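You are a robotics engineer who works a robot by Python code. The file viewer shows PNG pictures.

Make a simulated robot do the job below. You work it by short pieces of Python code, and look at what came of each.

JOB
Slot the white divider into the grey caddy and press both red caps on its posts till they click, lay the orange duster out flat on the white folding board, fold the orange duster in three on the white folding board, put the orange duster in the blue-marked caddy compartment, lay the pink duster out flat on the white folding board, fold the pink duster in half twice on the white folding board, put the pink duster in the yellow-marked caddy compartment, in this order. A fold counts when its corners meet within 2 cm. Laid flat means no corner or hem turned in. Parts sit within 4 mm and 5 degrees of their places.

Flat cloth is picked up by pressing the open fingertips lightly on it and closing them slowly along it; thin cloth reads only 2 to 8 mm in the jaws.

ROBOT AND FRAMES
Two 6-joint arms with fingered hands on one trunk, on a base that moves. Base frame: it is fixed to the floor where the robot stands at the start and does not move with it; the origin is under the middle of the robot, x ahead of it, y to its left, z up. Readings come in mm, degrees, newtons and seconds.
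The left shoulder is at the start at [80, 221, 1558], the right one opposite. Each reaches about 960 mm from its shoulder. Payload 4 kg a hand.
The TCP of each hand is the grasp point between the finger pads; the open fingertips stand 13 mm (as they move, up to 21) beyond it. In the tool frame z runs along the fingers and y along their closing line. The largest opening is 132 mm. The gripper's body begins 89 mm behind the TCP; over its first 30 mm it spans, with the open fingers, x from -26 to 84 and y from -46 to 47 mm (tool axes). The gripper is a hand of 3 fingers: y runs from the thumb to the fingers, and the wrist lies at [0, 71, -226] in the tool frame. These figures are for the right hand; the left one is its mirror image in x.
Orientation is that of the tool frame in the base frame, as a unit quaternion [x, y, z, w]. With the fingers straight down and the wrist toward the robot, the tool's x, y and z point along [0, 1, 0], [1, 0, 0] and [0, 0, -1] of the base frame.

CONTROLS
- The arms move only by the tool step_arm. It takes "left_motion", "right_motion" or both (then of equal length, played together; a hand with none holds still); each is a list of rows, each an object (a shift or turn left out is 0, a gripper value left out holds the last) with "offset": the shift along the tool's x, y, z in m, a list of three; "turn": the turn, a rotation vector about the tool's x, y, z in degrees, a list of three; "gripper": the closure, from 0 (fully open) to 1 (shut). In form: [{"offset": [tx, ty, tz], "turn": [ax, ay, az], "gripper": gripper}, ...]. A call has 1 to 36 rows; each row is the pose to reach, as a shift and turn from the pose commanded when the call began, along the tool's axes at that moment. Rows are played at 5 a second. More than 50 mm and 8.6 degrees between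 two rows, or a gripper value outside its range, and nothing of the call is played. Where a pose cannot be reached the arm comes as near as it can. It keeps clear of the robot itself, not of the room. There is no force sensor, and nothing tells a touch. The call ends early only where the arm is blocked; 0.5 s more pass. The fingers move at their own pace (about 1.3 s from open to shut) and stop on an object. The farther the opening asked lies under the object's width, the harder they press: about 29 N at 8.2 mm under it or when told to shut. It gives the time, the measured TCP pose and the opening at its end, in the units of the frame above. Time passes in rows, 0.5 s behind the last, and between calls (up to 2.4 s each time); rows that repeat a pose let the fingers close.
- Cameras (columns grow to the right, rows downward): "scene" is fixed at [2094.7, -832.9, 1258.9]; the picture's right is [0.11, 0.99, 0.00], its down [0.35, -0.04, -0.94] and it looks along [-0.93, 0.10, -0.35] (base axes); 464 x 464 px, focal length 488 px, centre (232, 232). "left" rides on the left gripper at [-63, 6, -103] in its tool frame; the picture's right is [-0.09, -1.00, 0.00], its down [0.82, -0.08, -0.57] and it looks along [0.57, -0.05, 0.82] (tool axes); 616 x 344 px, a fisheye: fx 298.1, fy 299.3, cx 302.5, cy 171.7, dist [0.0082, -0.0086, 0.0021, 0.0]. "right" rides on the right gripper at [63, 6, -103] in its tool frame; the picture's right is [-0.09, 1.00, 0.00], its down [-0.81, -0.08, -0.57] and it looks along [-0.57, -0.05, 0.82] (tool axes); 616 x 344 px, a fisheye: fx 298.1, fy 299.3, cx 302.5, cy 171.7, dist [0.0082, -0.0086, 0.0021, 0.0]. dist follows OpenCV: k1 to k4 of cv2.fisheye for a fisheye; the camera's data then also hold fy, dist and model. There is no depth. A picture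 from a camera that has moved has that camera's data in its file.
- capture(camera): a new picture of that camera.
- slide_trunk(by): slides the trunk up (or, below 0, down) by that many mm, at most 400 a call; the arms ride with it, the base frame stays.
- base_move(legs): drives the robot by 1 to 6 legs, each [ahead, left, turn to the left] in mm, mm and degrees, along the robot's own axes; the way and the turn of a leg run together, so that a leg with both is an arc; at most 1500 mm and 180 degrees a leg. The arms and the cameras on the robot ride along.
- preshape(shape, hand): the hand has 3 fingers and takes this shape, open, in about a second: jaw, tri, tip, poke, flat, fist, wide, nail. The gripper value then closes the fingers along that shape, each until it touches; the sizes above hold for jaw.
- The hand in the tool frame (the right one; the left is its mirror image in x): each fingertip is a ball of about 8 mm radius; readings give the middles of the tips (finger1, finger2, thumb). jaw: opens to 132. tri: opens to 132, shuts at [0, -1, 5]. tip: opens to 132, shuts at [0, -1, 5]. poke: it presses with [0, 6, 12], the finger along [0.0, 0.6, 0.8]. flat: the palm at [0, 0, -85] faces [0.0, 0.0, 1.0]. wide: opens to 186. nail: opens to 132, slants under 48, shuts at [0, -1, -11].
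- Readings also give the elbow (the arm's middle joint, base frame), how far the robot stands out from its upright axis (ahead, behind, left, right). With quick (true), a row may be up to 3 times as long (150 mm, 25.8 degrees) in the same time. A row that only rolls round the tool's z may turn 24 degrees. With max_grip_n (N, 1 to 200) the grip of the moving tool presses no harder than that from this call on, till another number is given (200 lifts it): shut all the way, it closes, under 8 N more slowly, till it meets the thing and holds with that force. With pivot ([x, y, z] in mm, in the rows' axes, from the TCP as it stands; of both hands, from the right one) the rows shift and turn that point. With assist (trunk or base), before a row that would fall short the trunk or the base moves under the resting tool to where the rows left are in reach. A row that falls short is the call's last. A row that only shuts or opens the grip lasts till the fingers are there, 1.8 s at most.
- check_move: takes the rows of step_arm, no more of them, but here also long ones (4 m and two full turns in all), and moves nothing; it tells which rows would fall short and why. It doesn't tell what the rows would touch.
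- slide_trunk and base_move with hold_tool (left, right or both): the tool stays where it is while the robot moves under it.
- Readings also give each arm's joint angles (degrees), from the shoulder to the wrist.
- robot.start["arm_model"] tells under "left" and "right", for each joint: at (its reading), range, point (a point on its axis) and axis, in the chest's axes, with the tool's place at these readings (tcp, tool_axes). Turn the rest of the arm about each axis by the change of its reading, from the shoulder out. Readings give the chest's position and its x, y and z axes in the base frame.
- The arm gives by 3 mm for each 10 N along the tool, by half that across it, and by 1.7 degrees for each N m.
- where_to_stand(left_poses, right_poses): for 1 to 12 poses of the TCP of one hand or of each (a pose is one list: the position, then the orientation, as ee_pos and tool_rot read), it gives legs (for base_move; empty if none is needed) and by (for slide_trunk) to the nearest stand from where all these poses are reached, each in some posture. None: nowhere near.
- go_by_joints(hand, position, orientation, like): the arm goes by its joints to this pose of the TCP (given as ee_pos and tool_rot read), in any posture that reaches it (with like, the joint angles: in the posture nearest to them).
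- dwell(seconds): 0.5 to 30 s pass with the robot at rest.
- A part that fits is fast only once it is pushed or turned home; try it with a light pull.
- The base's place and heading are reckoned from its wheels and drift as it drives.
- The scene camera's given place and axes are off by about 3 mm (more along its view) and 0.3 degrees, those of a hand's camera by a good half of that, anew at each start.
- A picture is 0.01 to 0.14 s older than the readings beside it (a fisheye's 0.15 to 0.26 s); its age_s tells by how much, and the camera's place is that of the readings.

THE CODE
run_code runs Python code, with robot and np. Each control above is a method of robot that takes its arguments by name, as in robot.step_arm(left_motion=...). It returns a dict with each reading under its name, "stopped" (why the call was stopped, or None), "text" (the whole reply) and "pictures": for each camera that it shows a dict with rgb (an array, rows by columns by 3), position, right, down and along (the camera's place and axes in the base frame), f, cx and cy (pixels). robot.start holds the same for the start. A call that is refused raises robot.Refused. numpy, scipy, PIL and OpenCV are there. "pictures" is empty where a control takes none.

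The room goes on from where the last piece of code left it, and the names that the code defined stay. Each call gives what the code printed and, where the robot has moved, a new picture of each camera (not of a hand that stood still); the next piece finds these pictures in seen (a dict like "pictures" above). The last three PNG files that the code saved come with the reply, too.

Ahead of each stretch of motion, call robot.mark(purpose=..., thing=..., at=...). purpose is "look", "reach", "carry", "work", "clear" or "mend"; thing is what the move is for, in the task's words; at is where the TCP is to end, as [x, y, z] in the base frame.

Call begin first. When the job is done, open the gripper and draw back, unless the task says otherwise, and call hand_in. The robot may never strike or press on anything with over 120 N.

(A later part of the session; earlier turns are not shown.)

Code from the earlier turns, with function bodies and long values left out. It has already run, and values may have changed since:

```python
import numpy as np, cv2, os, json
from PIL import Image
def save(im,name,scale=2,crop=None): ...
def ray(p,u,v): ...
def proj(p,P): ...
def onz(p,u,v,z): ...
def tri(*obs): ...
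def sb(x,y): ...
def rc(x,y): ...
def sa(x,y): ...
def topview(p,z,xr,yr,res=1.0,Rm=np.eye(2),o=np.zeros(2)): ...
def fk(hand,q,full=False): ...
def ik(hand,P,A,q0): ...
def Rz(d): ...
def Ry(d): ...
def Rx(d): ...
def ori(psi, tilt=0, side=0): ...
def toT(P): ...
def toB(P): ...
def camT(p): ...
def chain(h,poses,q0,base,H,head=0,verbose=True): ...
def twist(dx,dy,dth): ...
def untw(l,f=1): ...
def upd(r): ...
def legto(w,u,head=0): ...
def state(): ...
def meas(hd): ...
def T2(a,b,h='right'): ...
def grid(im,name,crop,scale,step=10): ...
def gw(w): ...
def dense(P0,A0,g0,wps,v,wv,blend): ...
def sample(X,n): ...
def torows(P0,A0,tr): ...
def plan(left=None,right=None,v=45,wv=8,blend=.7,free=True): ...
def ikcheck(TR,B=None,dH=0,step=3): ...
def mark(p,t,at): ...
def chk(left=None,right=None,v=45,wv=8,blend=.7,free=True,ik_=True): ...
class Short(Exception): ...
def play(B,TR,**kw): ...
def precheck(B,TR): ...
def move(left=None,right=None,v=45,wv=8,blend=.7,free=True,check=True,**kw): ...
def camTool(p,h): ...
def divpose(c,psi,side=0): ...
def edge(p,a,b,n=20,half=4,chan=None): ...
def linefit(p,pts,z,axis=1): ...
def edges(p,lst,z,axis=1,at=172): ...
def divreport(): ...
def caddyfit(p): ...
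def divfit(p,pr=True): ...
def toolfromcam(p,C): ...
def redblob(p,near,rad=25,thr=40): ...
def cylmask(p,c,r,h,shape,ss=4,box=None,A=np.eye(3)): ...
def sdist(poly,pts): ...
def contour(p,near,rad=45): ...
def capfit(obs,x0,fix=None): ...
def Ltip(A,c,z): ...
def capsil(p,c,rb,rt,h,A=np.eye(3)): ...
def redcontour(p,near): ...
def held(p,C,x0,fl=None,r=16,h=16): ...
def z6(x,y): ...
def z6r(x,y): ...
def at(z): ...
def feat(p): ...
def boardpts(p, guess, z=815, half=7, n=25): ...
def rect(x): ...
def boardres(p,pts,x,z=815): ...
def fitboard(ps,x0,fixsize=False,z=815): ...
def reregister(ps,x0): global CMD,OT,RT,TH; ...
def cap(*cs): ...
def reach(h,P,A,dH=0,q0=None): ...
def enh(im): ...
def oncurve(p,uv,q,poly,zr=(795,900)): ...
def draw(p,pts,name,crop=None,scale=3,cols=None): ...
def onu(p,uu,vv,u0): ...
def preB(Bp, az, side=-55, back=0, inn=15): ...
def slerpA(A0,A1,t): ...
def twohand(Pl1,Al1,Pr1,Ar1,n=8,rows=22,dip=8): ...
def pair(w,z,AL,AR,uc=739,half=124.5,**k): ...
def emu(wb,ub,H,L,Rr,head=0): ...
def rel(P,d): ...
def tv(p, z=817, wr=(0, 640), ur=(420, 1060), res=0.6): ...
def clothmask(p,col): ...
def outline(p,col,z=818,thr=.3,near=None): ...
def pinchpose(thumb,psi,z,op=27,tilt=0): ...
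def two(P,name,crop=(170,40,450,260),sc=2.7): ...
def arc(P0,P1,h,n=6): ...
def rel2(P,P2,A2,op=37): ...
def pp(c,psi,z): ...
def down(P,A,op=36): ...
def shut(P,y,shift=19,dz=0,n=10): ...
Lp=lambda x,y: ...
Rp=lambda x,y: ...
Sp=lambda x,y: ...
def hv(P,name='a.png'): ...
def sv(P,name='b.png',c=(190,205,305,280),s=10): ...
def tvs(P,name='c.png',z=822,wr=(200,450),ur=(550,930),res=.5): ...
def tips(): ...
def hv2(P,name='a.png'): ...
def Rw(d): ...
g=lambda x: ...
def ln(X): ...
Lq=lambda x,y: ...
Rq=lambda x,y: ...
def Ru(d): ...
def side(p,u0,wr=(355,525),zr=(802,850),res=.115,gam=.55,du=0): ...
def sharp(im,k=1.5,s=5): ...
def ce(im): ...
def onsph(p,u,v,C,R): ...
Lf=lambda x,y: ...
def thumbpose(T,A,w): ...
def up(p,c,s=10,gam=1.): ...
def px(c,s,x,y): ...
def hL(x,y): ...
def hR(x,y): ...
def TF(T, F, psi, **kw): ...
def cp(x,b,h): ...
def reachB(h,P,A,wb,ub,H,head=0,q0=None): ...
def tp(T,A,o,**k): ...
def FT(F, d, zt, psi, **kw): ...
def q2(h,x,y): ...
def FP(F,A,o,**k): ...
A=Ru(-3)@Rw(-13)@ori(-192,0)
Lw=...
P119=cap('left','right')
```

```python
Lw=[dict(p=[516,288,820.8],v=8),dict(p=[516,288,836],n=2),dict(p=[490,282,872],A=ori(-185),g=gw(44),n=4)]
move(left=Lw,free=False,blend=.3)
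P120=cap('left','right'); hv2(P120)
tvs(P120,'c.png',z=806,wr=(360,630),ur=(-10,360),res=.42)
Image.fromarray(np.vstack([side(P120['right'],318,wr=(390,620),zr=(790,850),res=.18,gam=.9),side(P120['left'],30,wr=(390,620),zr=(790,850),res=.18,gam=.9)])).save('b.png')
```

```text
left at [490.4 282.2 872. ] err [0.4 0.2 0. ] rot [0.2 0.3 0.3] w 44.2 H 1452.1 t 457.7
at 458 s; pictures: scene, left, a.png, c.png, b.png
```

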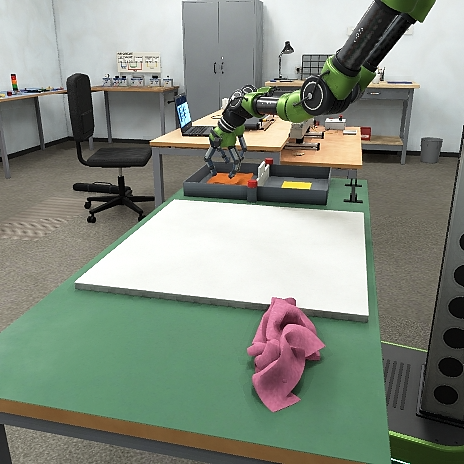

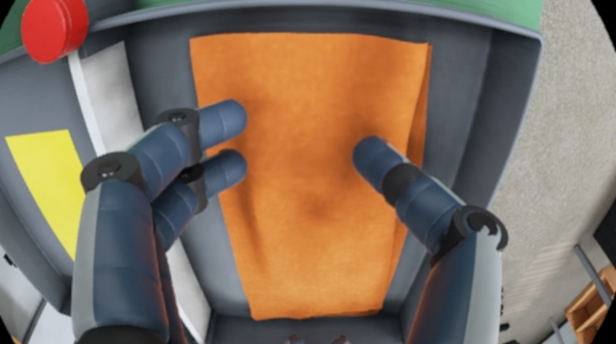

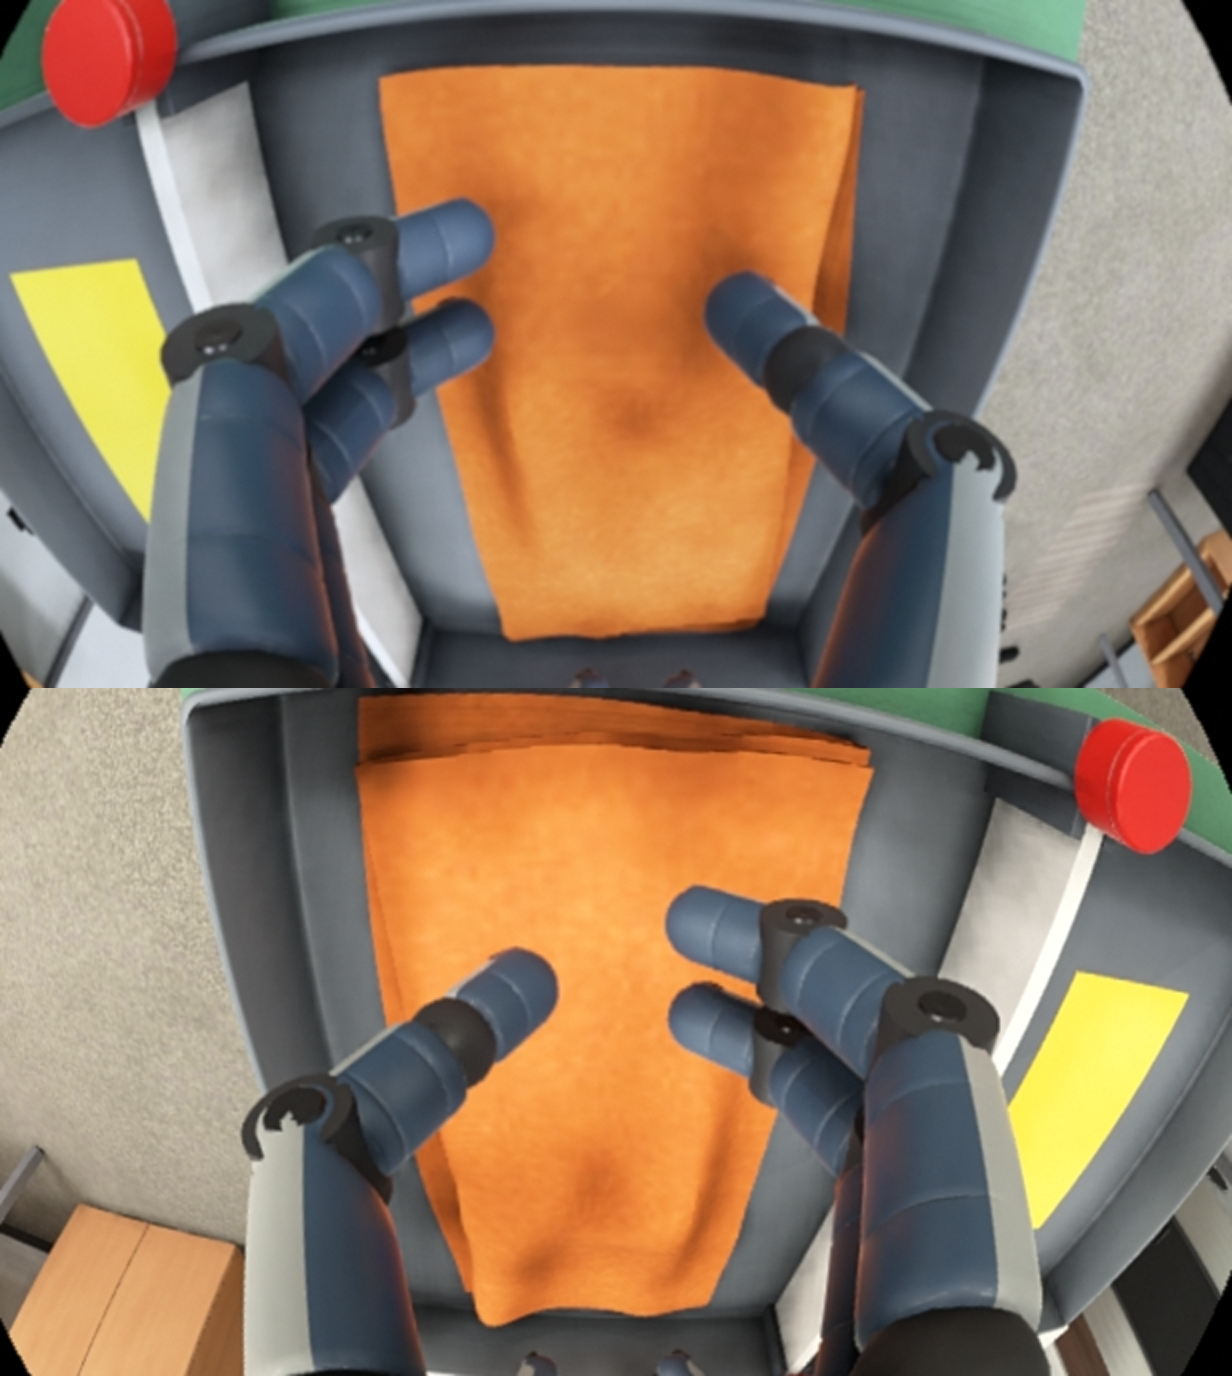

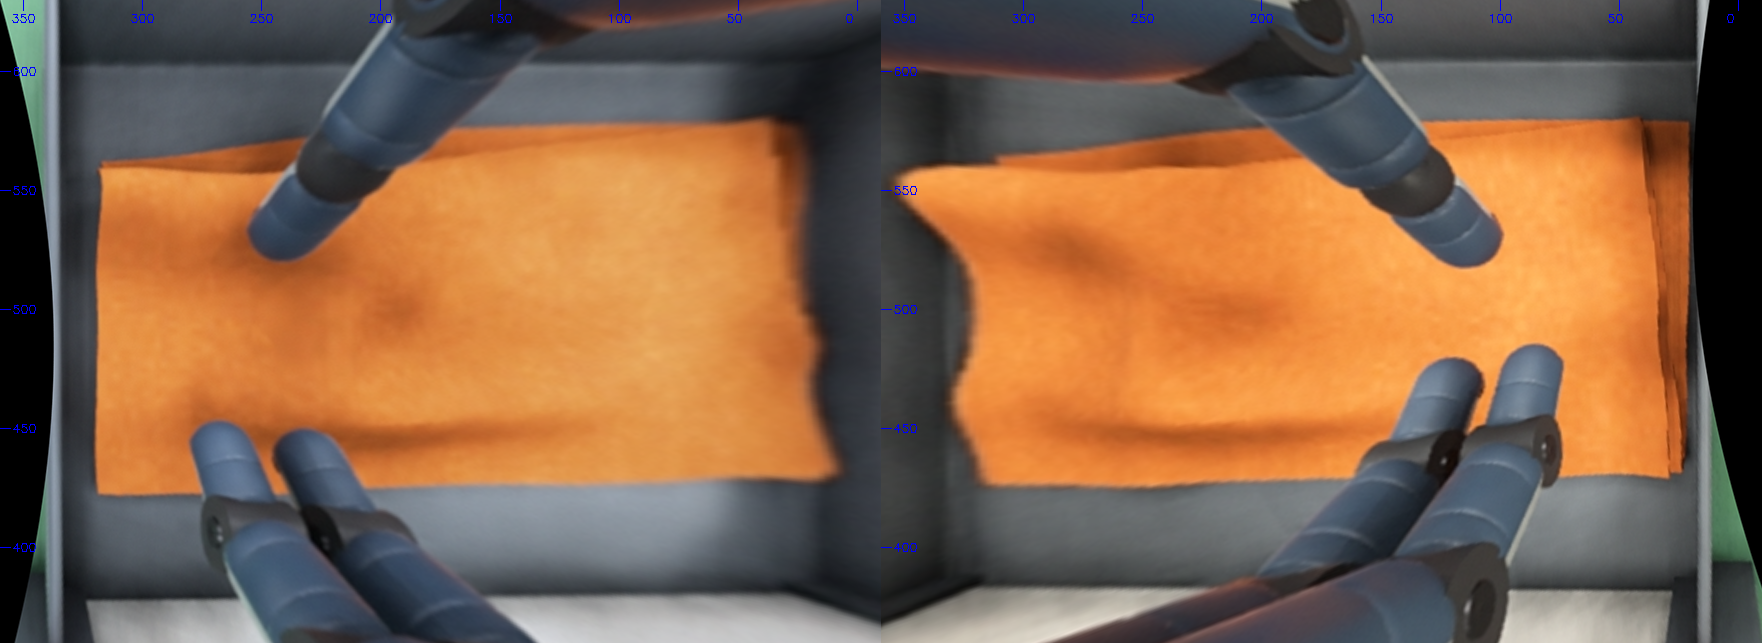

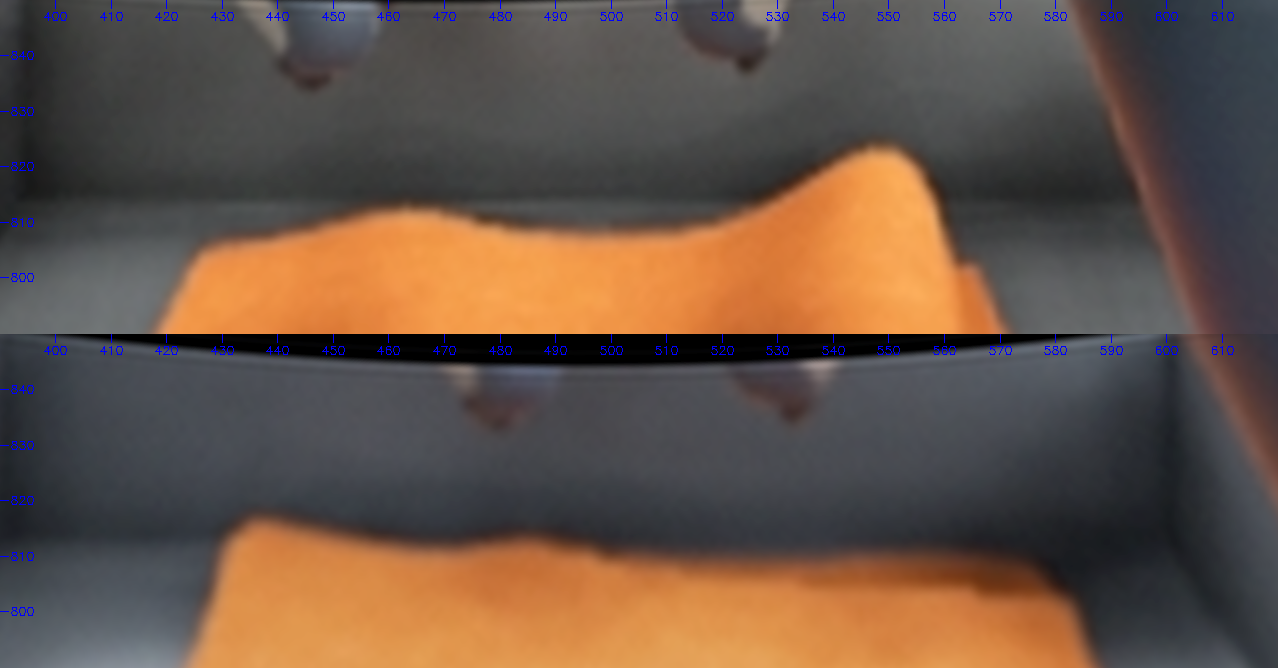

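```python
def ce(im,lo=90,hi=235):
    x=im.astype(float).mean(2); return np.clip((x-lo)/(hi-lo)*255,0,255).astype(np.uint8)
a=tv(P120['left'],z=806,wr=(400,610),ur=(0,345),res=.28); b=tv(P120['right'],z=806,wr=(400,610),ur=(0,345),res=.28)
Image.fromarray(np.vstack([ce(a,85,175),ce(b,90,190)])).save('c.png')
Image.fromarray(np.vstack([up(P120['left'],(330,20,470,130),8,.8),up(P120['right'],(190,260,330,344),8,1)])).save('a.png')
```

```text
at 458 s; pictures: c.png, a.png
```

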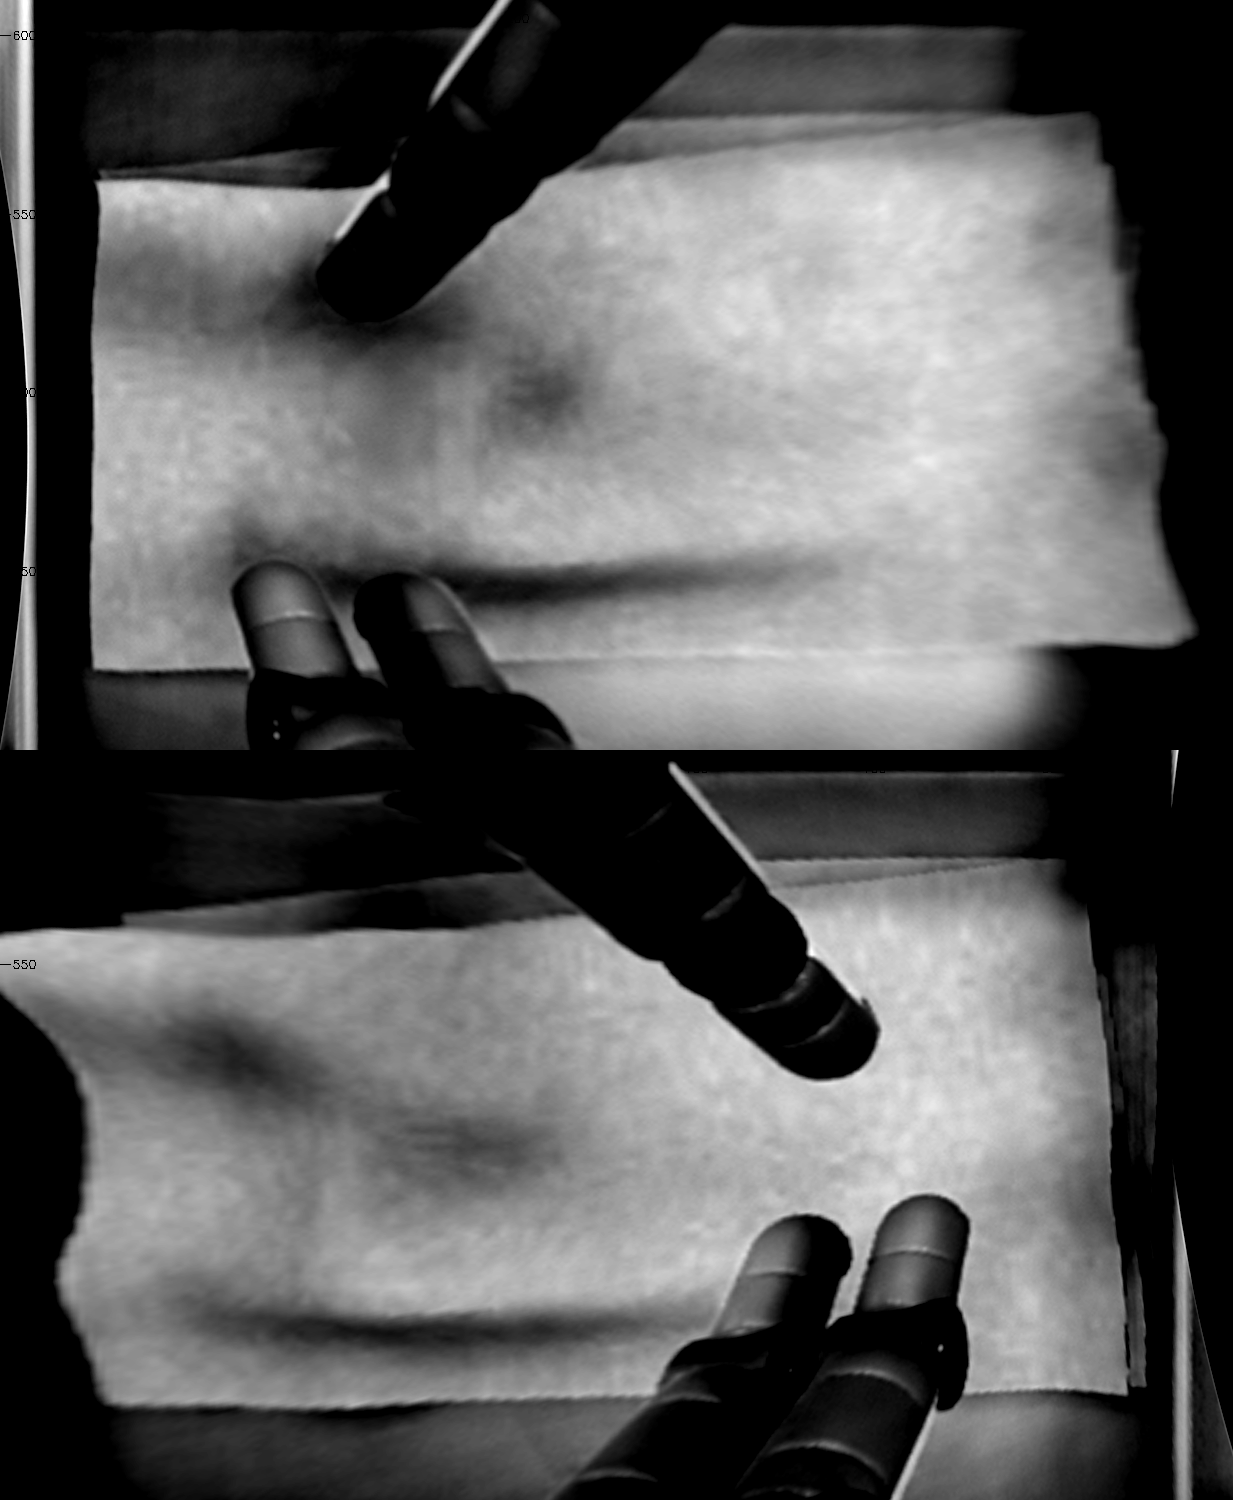

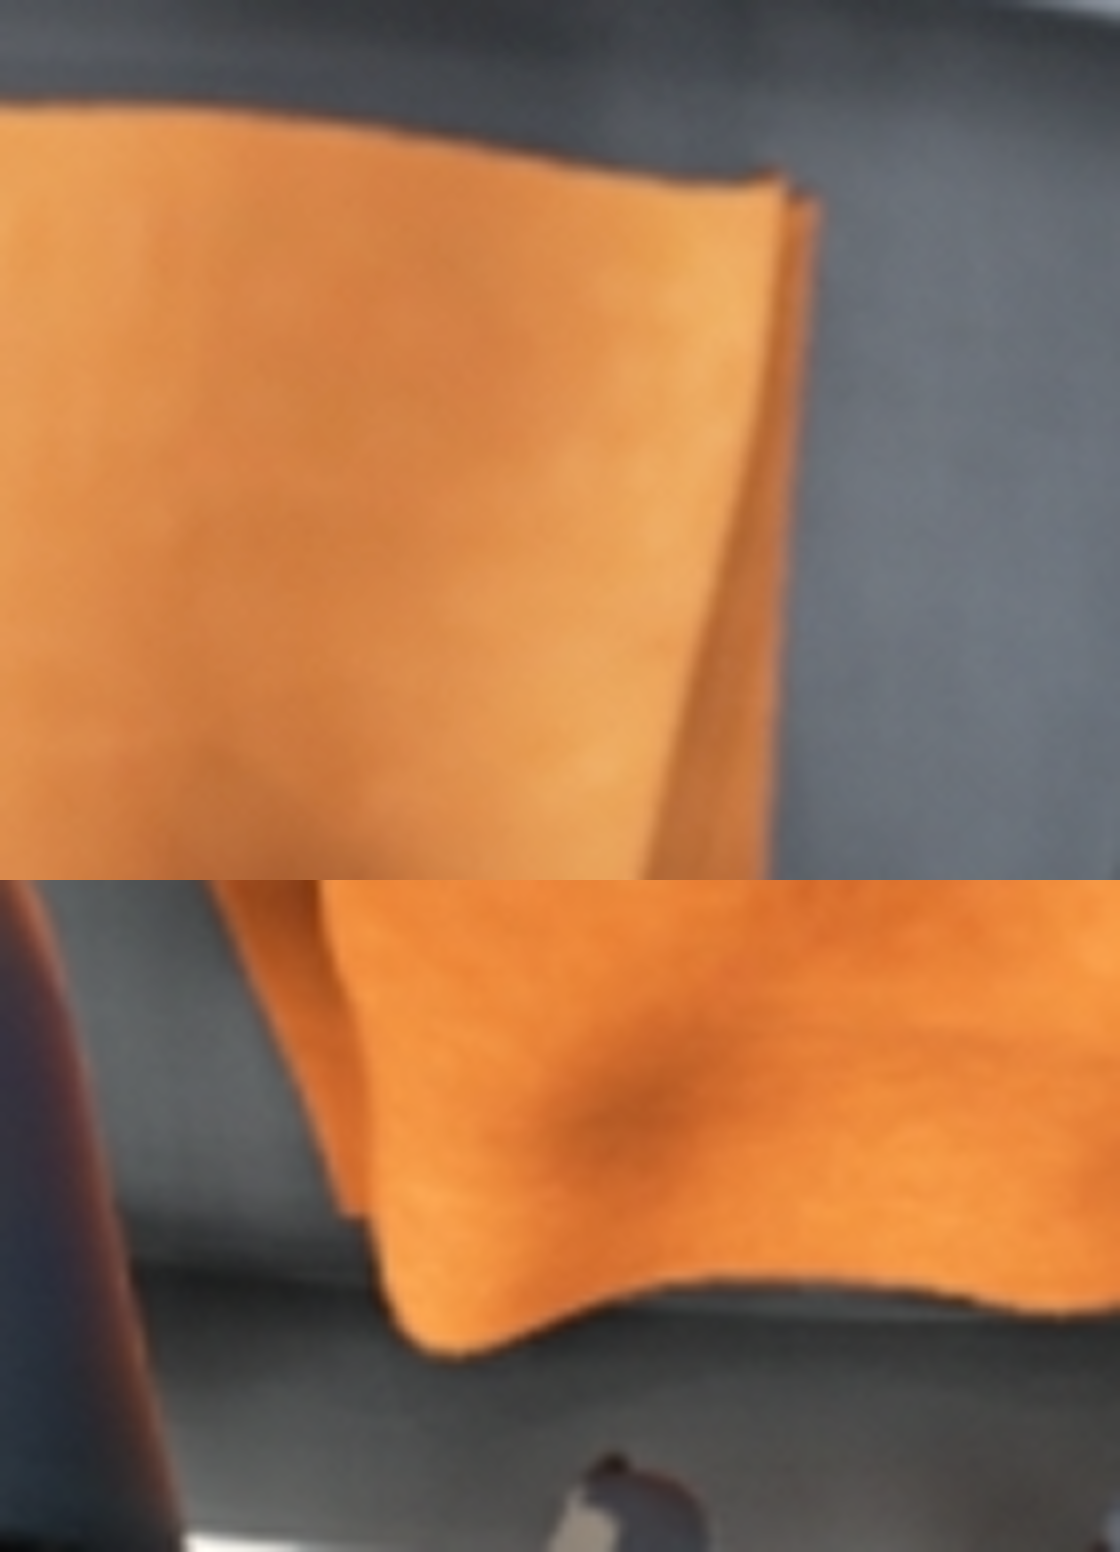

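```python
A=Ru(-3)@Rw(-13)@ori(-190,0); B=ori(-172,.5)
Lw=[dict(p=[548,290,850],A=A,g=gw(6),n=4),dict(p=[553,290,836],n=2),dict(p=[557,290,819.5],n=4),dict(n=7.5),dict(p=[555,290,836],n=2),dict(p=[500,282,872],A=ori(-185),g=gw(44),n=4)]
Rw_=[dict(p=[530,84,850],A=B,g=gw(20),n=4),dict(p=[544,88,830],n=6),dict(p=[545,88,819.5],n=2.5),dict(p=[544,72,819.5],n=4.5),dict(n=.5),dict(p=[542,73,834],n=2),dict(p=[505,78,872],g=gw(40),n=4)]
move(left=Lw,right=Rw_,free=False,blend=.3)
P121=cap('left','right'); hv2(P121)
tvs(P121,'c.png',z=806,wr=(360,630),ur=(-10,360),res=.42)
Image.fromarray(np.vstack([side(P121['right'],316,wr=(390,620),zr=(790,850),res=.18,gam=.9),side(P121['left'],28,wr=(390,620),zr=(790,850),res=.18,gam=.9)])).save('b.png')
```

```text
left at [499.8 280.3 872.1] err [-0.2 -1.7  0.1] rot [-0.   0.2  0.1] w 43.2 H 1452.1 t 463.4
  right at [506.3  77.2 873.1] err [ 1.3 -0.8  1.1] rot [-0.1  0.1  0.1] w 38.6 H 1452.1 t 463.4
at 463 s; pictures: scene, right, left, a.png, c.png, b.png
```

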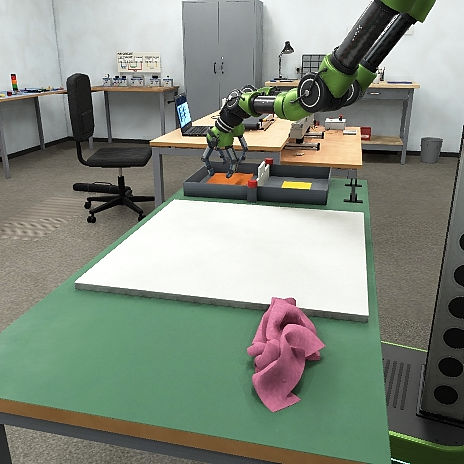

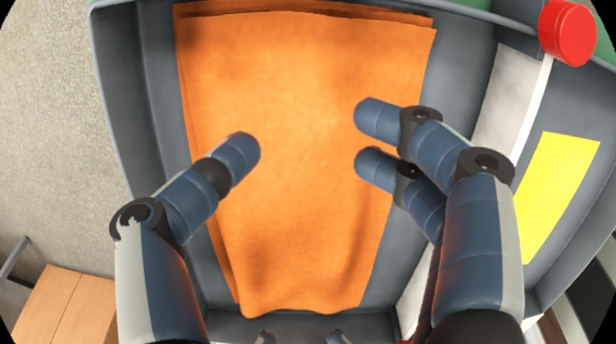

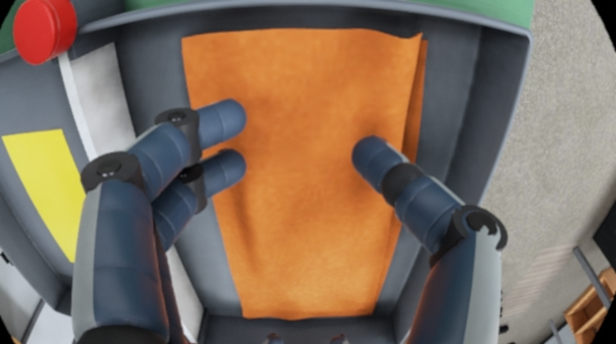

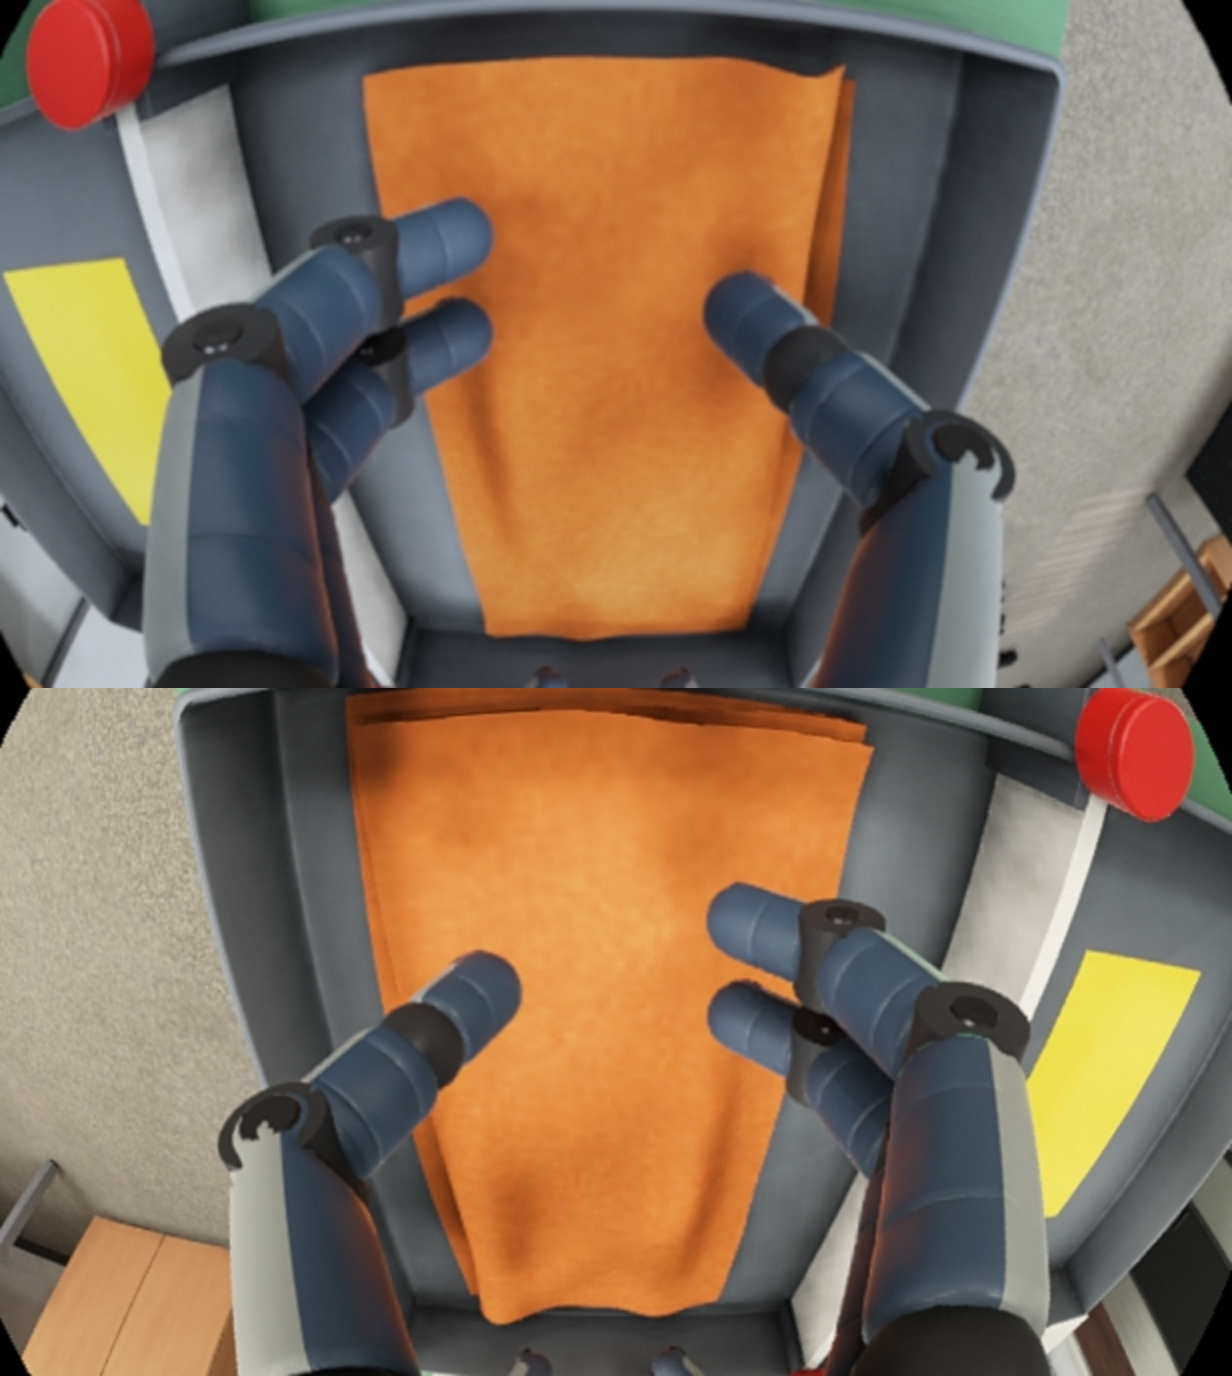

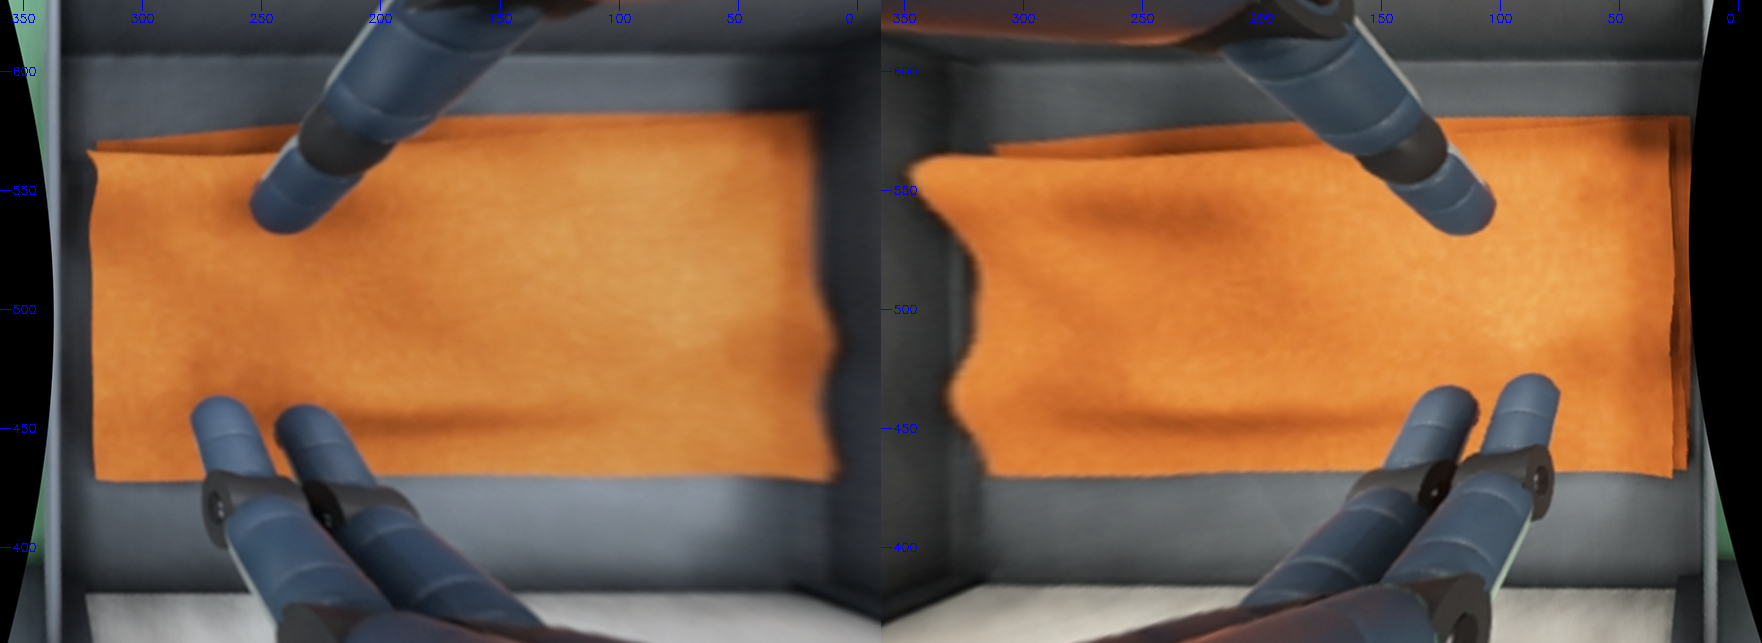

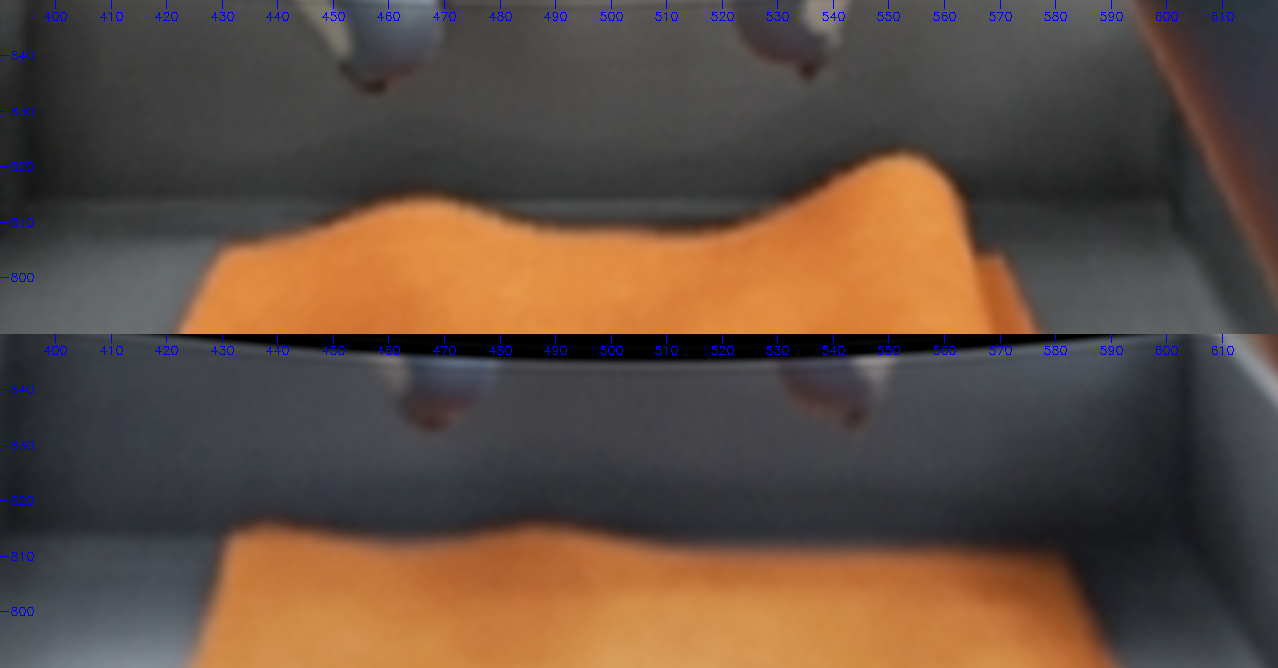

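```python
mark('reach','pink duster',[190,1230,1000])
upd(robot.slide_trunk(by=105)); CMD={}
r=upd(robot.base_move(legs=[legto(-335,1080,0)])); print(r.get('stopped')); state()
P122=cap('left','right','scene'); hv2(P122)
try: reregister([P122['left'],P122['right']],[322,735,0])
except Exception as e: print(e)
state()
sv(P122,'b.png',c=(235,285,345,420),s=8)
```

```text
None
t 469.6 base [-334.9 1083.7] -0.5 H 1555.8
left [ 318.8 1029.3  976.5] y [-1.0, -0.09, 0.0] z [-0.004, -0.001, -1.0] psi -174.7 w 43.2 [-28.8, 32.5, 0.0, 54.5, -26.2, -55.3, -136.7]
right [361.2 830.7 977.5] y [-0.95, -0.31, 0.01] z [-0.01, -0.008, -1.0] psi -161.7 w 38.6 [5.0, 28.1, 0.0, 61.9, 18.1, -54.2, 150.4]
board seen at [319.93, 726.41, -0.34] 0.64 [[3, 12, 23, 9], [0, 9, 15, 12]]
t 469.6 base [-336.9 1093.4] -0.1 H 1555.8
left [ 317.1 1042.9  976.5] y [-1.0, -0.1, 0.0] z [-0.004, -0.001, -1.0] psi -174.4 w 43.2 [-28.8, 32.5, 0.0, 54.5, -26.2, -55.3, -136.7]
right [360.7 844.6 977.5] y [-0.95, -0.32, 0.01] z [-0.01, -0.008, -1.0] psi -161.4 w 38.6 [5.0, 28.1, 0.0, 61.9, 18.1, -54.2, 150.4]
at 470 s; pictures: scene, right, left, a.png, b.png
```

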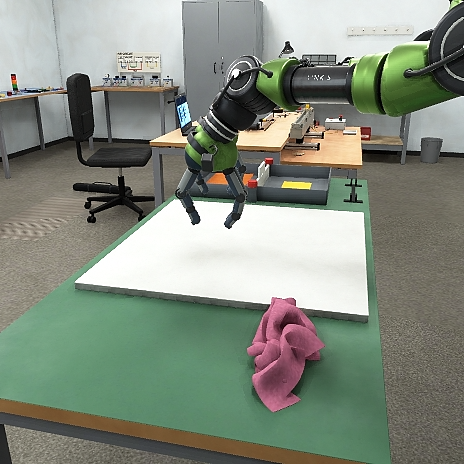

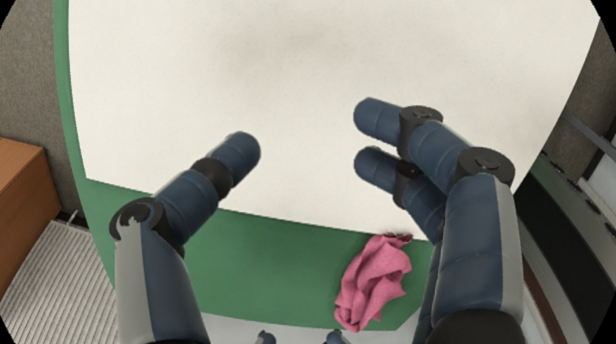

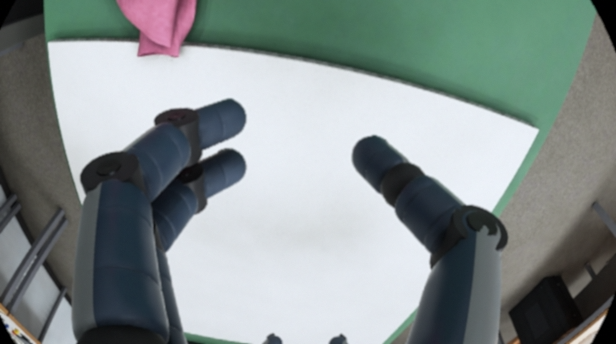

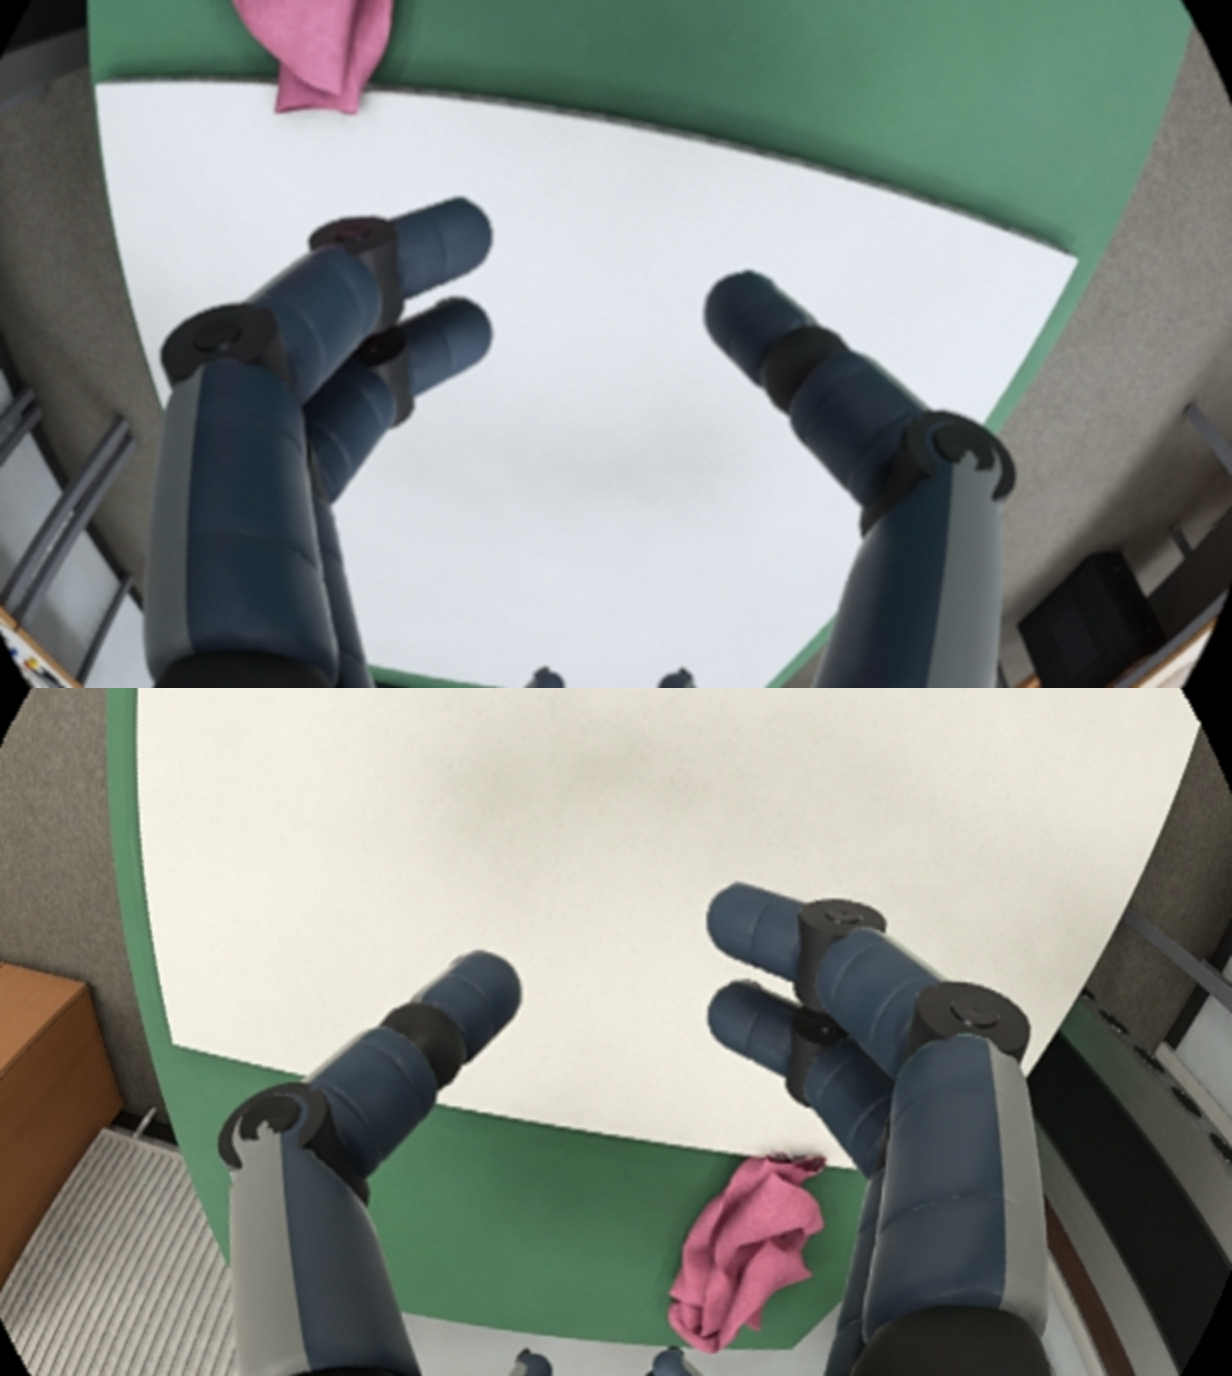

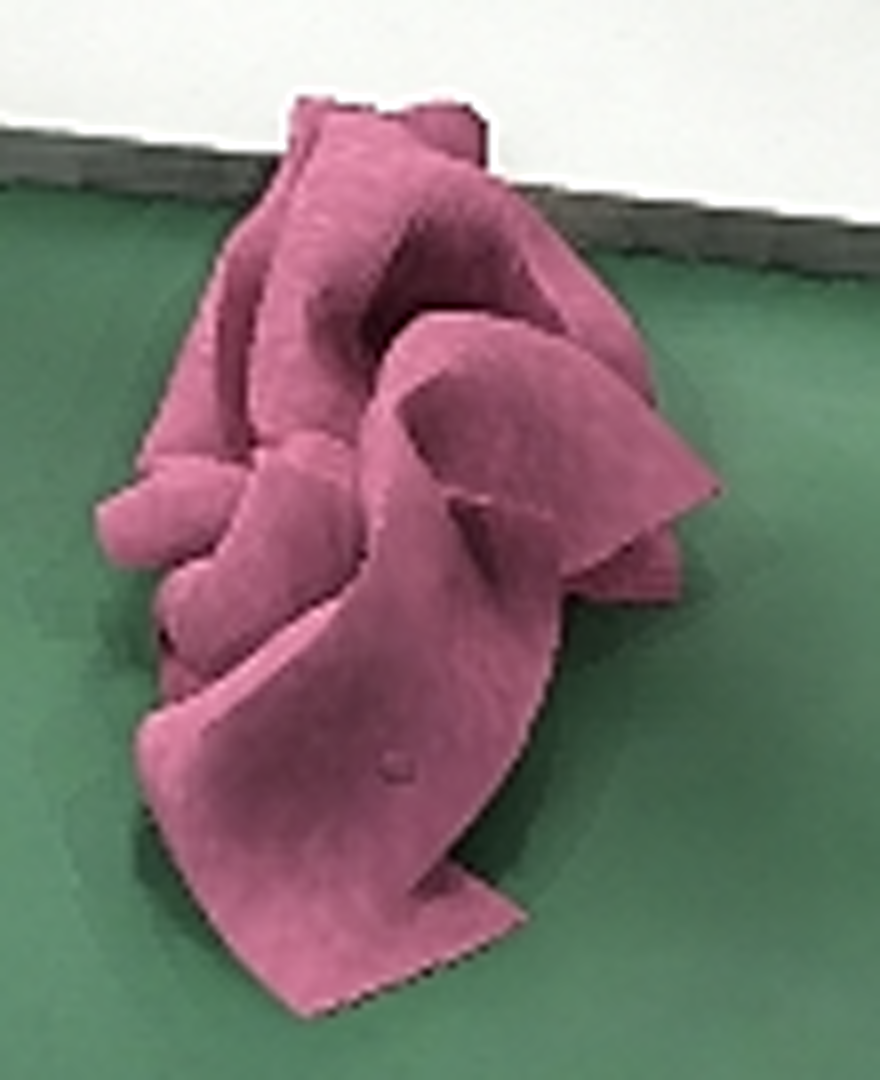

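```python
move(left=[dict(p=[185,1285,945],A=ori(-178),g=gw(90),v=42)],right=[dict(p=[185,1085,945],A=ori(-153),g=gw(90),v=42)])
P123=cap('left','right','scene'); hv2(P123)
Image.fromarray(np.hstack([tv(P123[h],z=815,wr=(60,300),ur=(1000,1380),res=.42) for h in('left','right')])).save('c.png')
```

```text
left 10 rows; end q [  -5.   -1.    0.   96.   -5.  -55. -172.] short: []
right 10 rows; end q [-24.   6.   0.  87.   6. -53. 172.] short: [(7, 4, [-20.0, 8.0, 0.0, 86.0, 6.0, -54.0, 172.0]), (9, 13, [-24.0, 6.0, 0.0, 87.0, 6.0, -53.0, 172.0])]
Traceback (most recent call last):
  File "code221", line 2, in <module>
    move(left=[dict(p=[185,1285,945],A=ori(-178),g=gw(90),v=42)],right=[dict(p=[185,1085,945],A=ori(-153),g=gw(90),v=42)])
    ~~~~^^^^^^^^^^^^^^^^^^^^^^^^^^^^^^^^^^^^^^^^^^^^^^^^^^^^^^^^^^^^^^^^^^^^^^^^^^^^^^^^^^^^^^^^^^^^^^^^^^^^^^^^^^^^^^^^^^
  File "code16", line 31, in move
    ikcheck(TR,step=2); raise Short('not moved: '+t[:800])
                        ^^^^^^^^^^^^^^^^^^^^^^^^^^^^^^^^^^
Short: not moved: right hand would fall short: row 9, 10 (row 9: joint 6 at its end (1 is at the shoulder); short by 29.0 mm and 0.0 degrees; no clear posture reaches the last pose from here; it does with the base 100.0 mm ahead and 0.0 to the left; it does with the tool turned by [-11.0, 10.0, 0.0] degrees about the base axes; with assist the robot looks for a place from which the rows are in reach)
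at 470 s; pictures: scene
```

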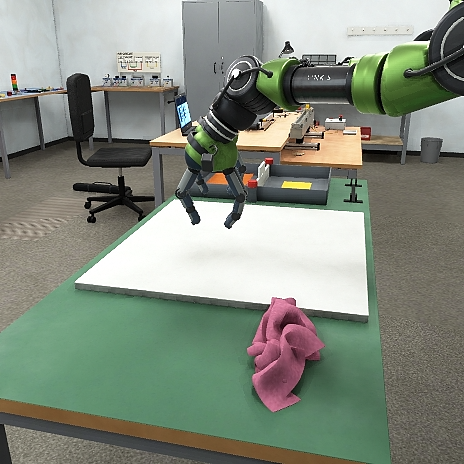

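```python
move(left=[dict(p=[185,1285,945],A=ori(-170),g=gw(90),v=42)],right=[dict(p=[185,1085,945],A=ori(-140),g=gw(90),v=42)])
P123=cap('left','right','scene'); hv2(P123)
Image.fromarray(np.hstack([tv(P123[h],z=815,wr=(60,300),ur=(1000,1380),res=.42) for h in('left','right')])).save('c.png')
```

```text
left at [ 185.4 1285.8  944.5] err [ 0.4  0.8 -0.5] rot [ 0.2  0.2 -0.3] w 90.0 H 1556.4 t 472.7
  right at [ 185.2 1084.9  943.6] err [ 0.2 -0.1 -1.4] rot [ 0.3  0.  -0.2] w 91.4 H 1556.4 t 472.7
at 473 s; pictures: scene, right, left, a.png, c.png
```

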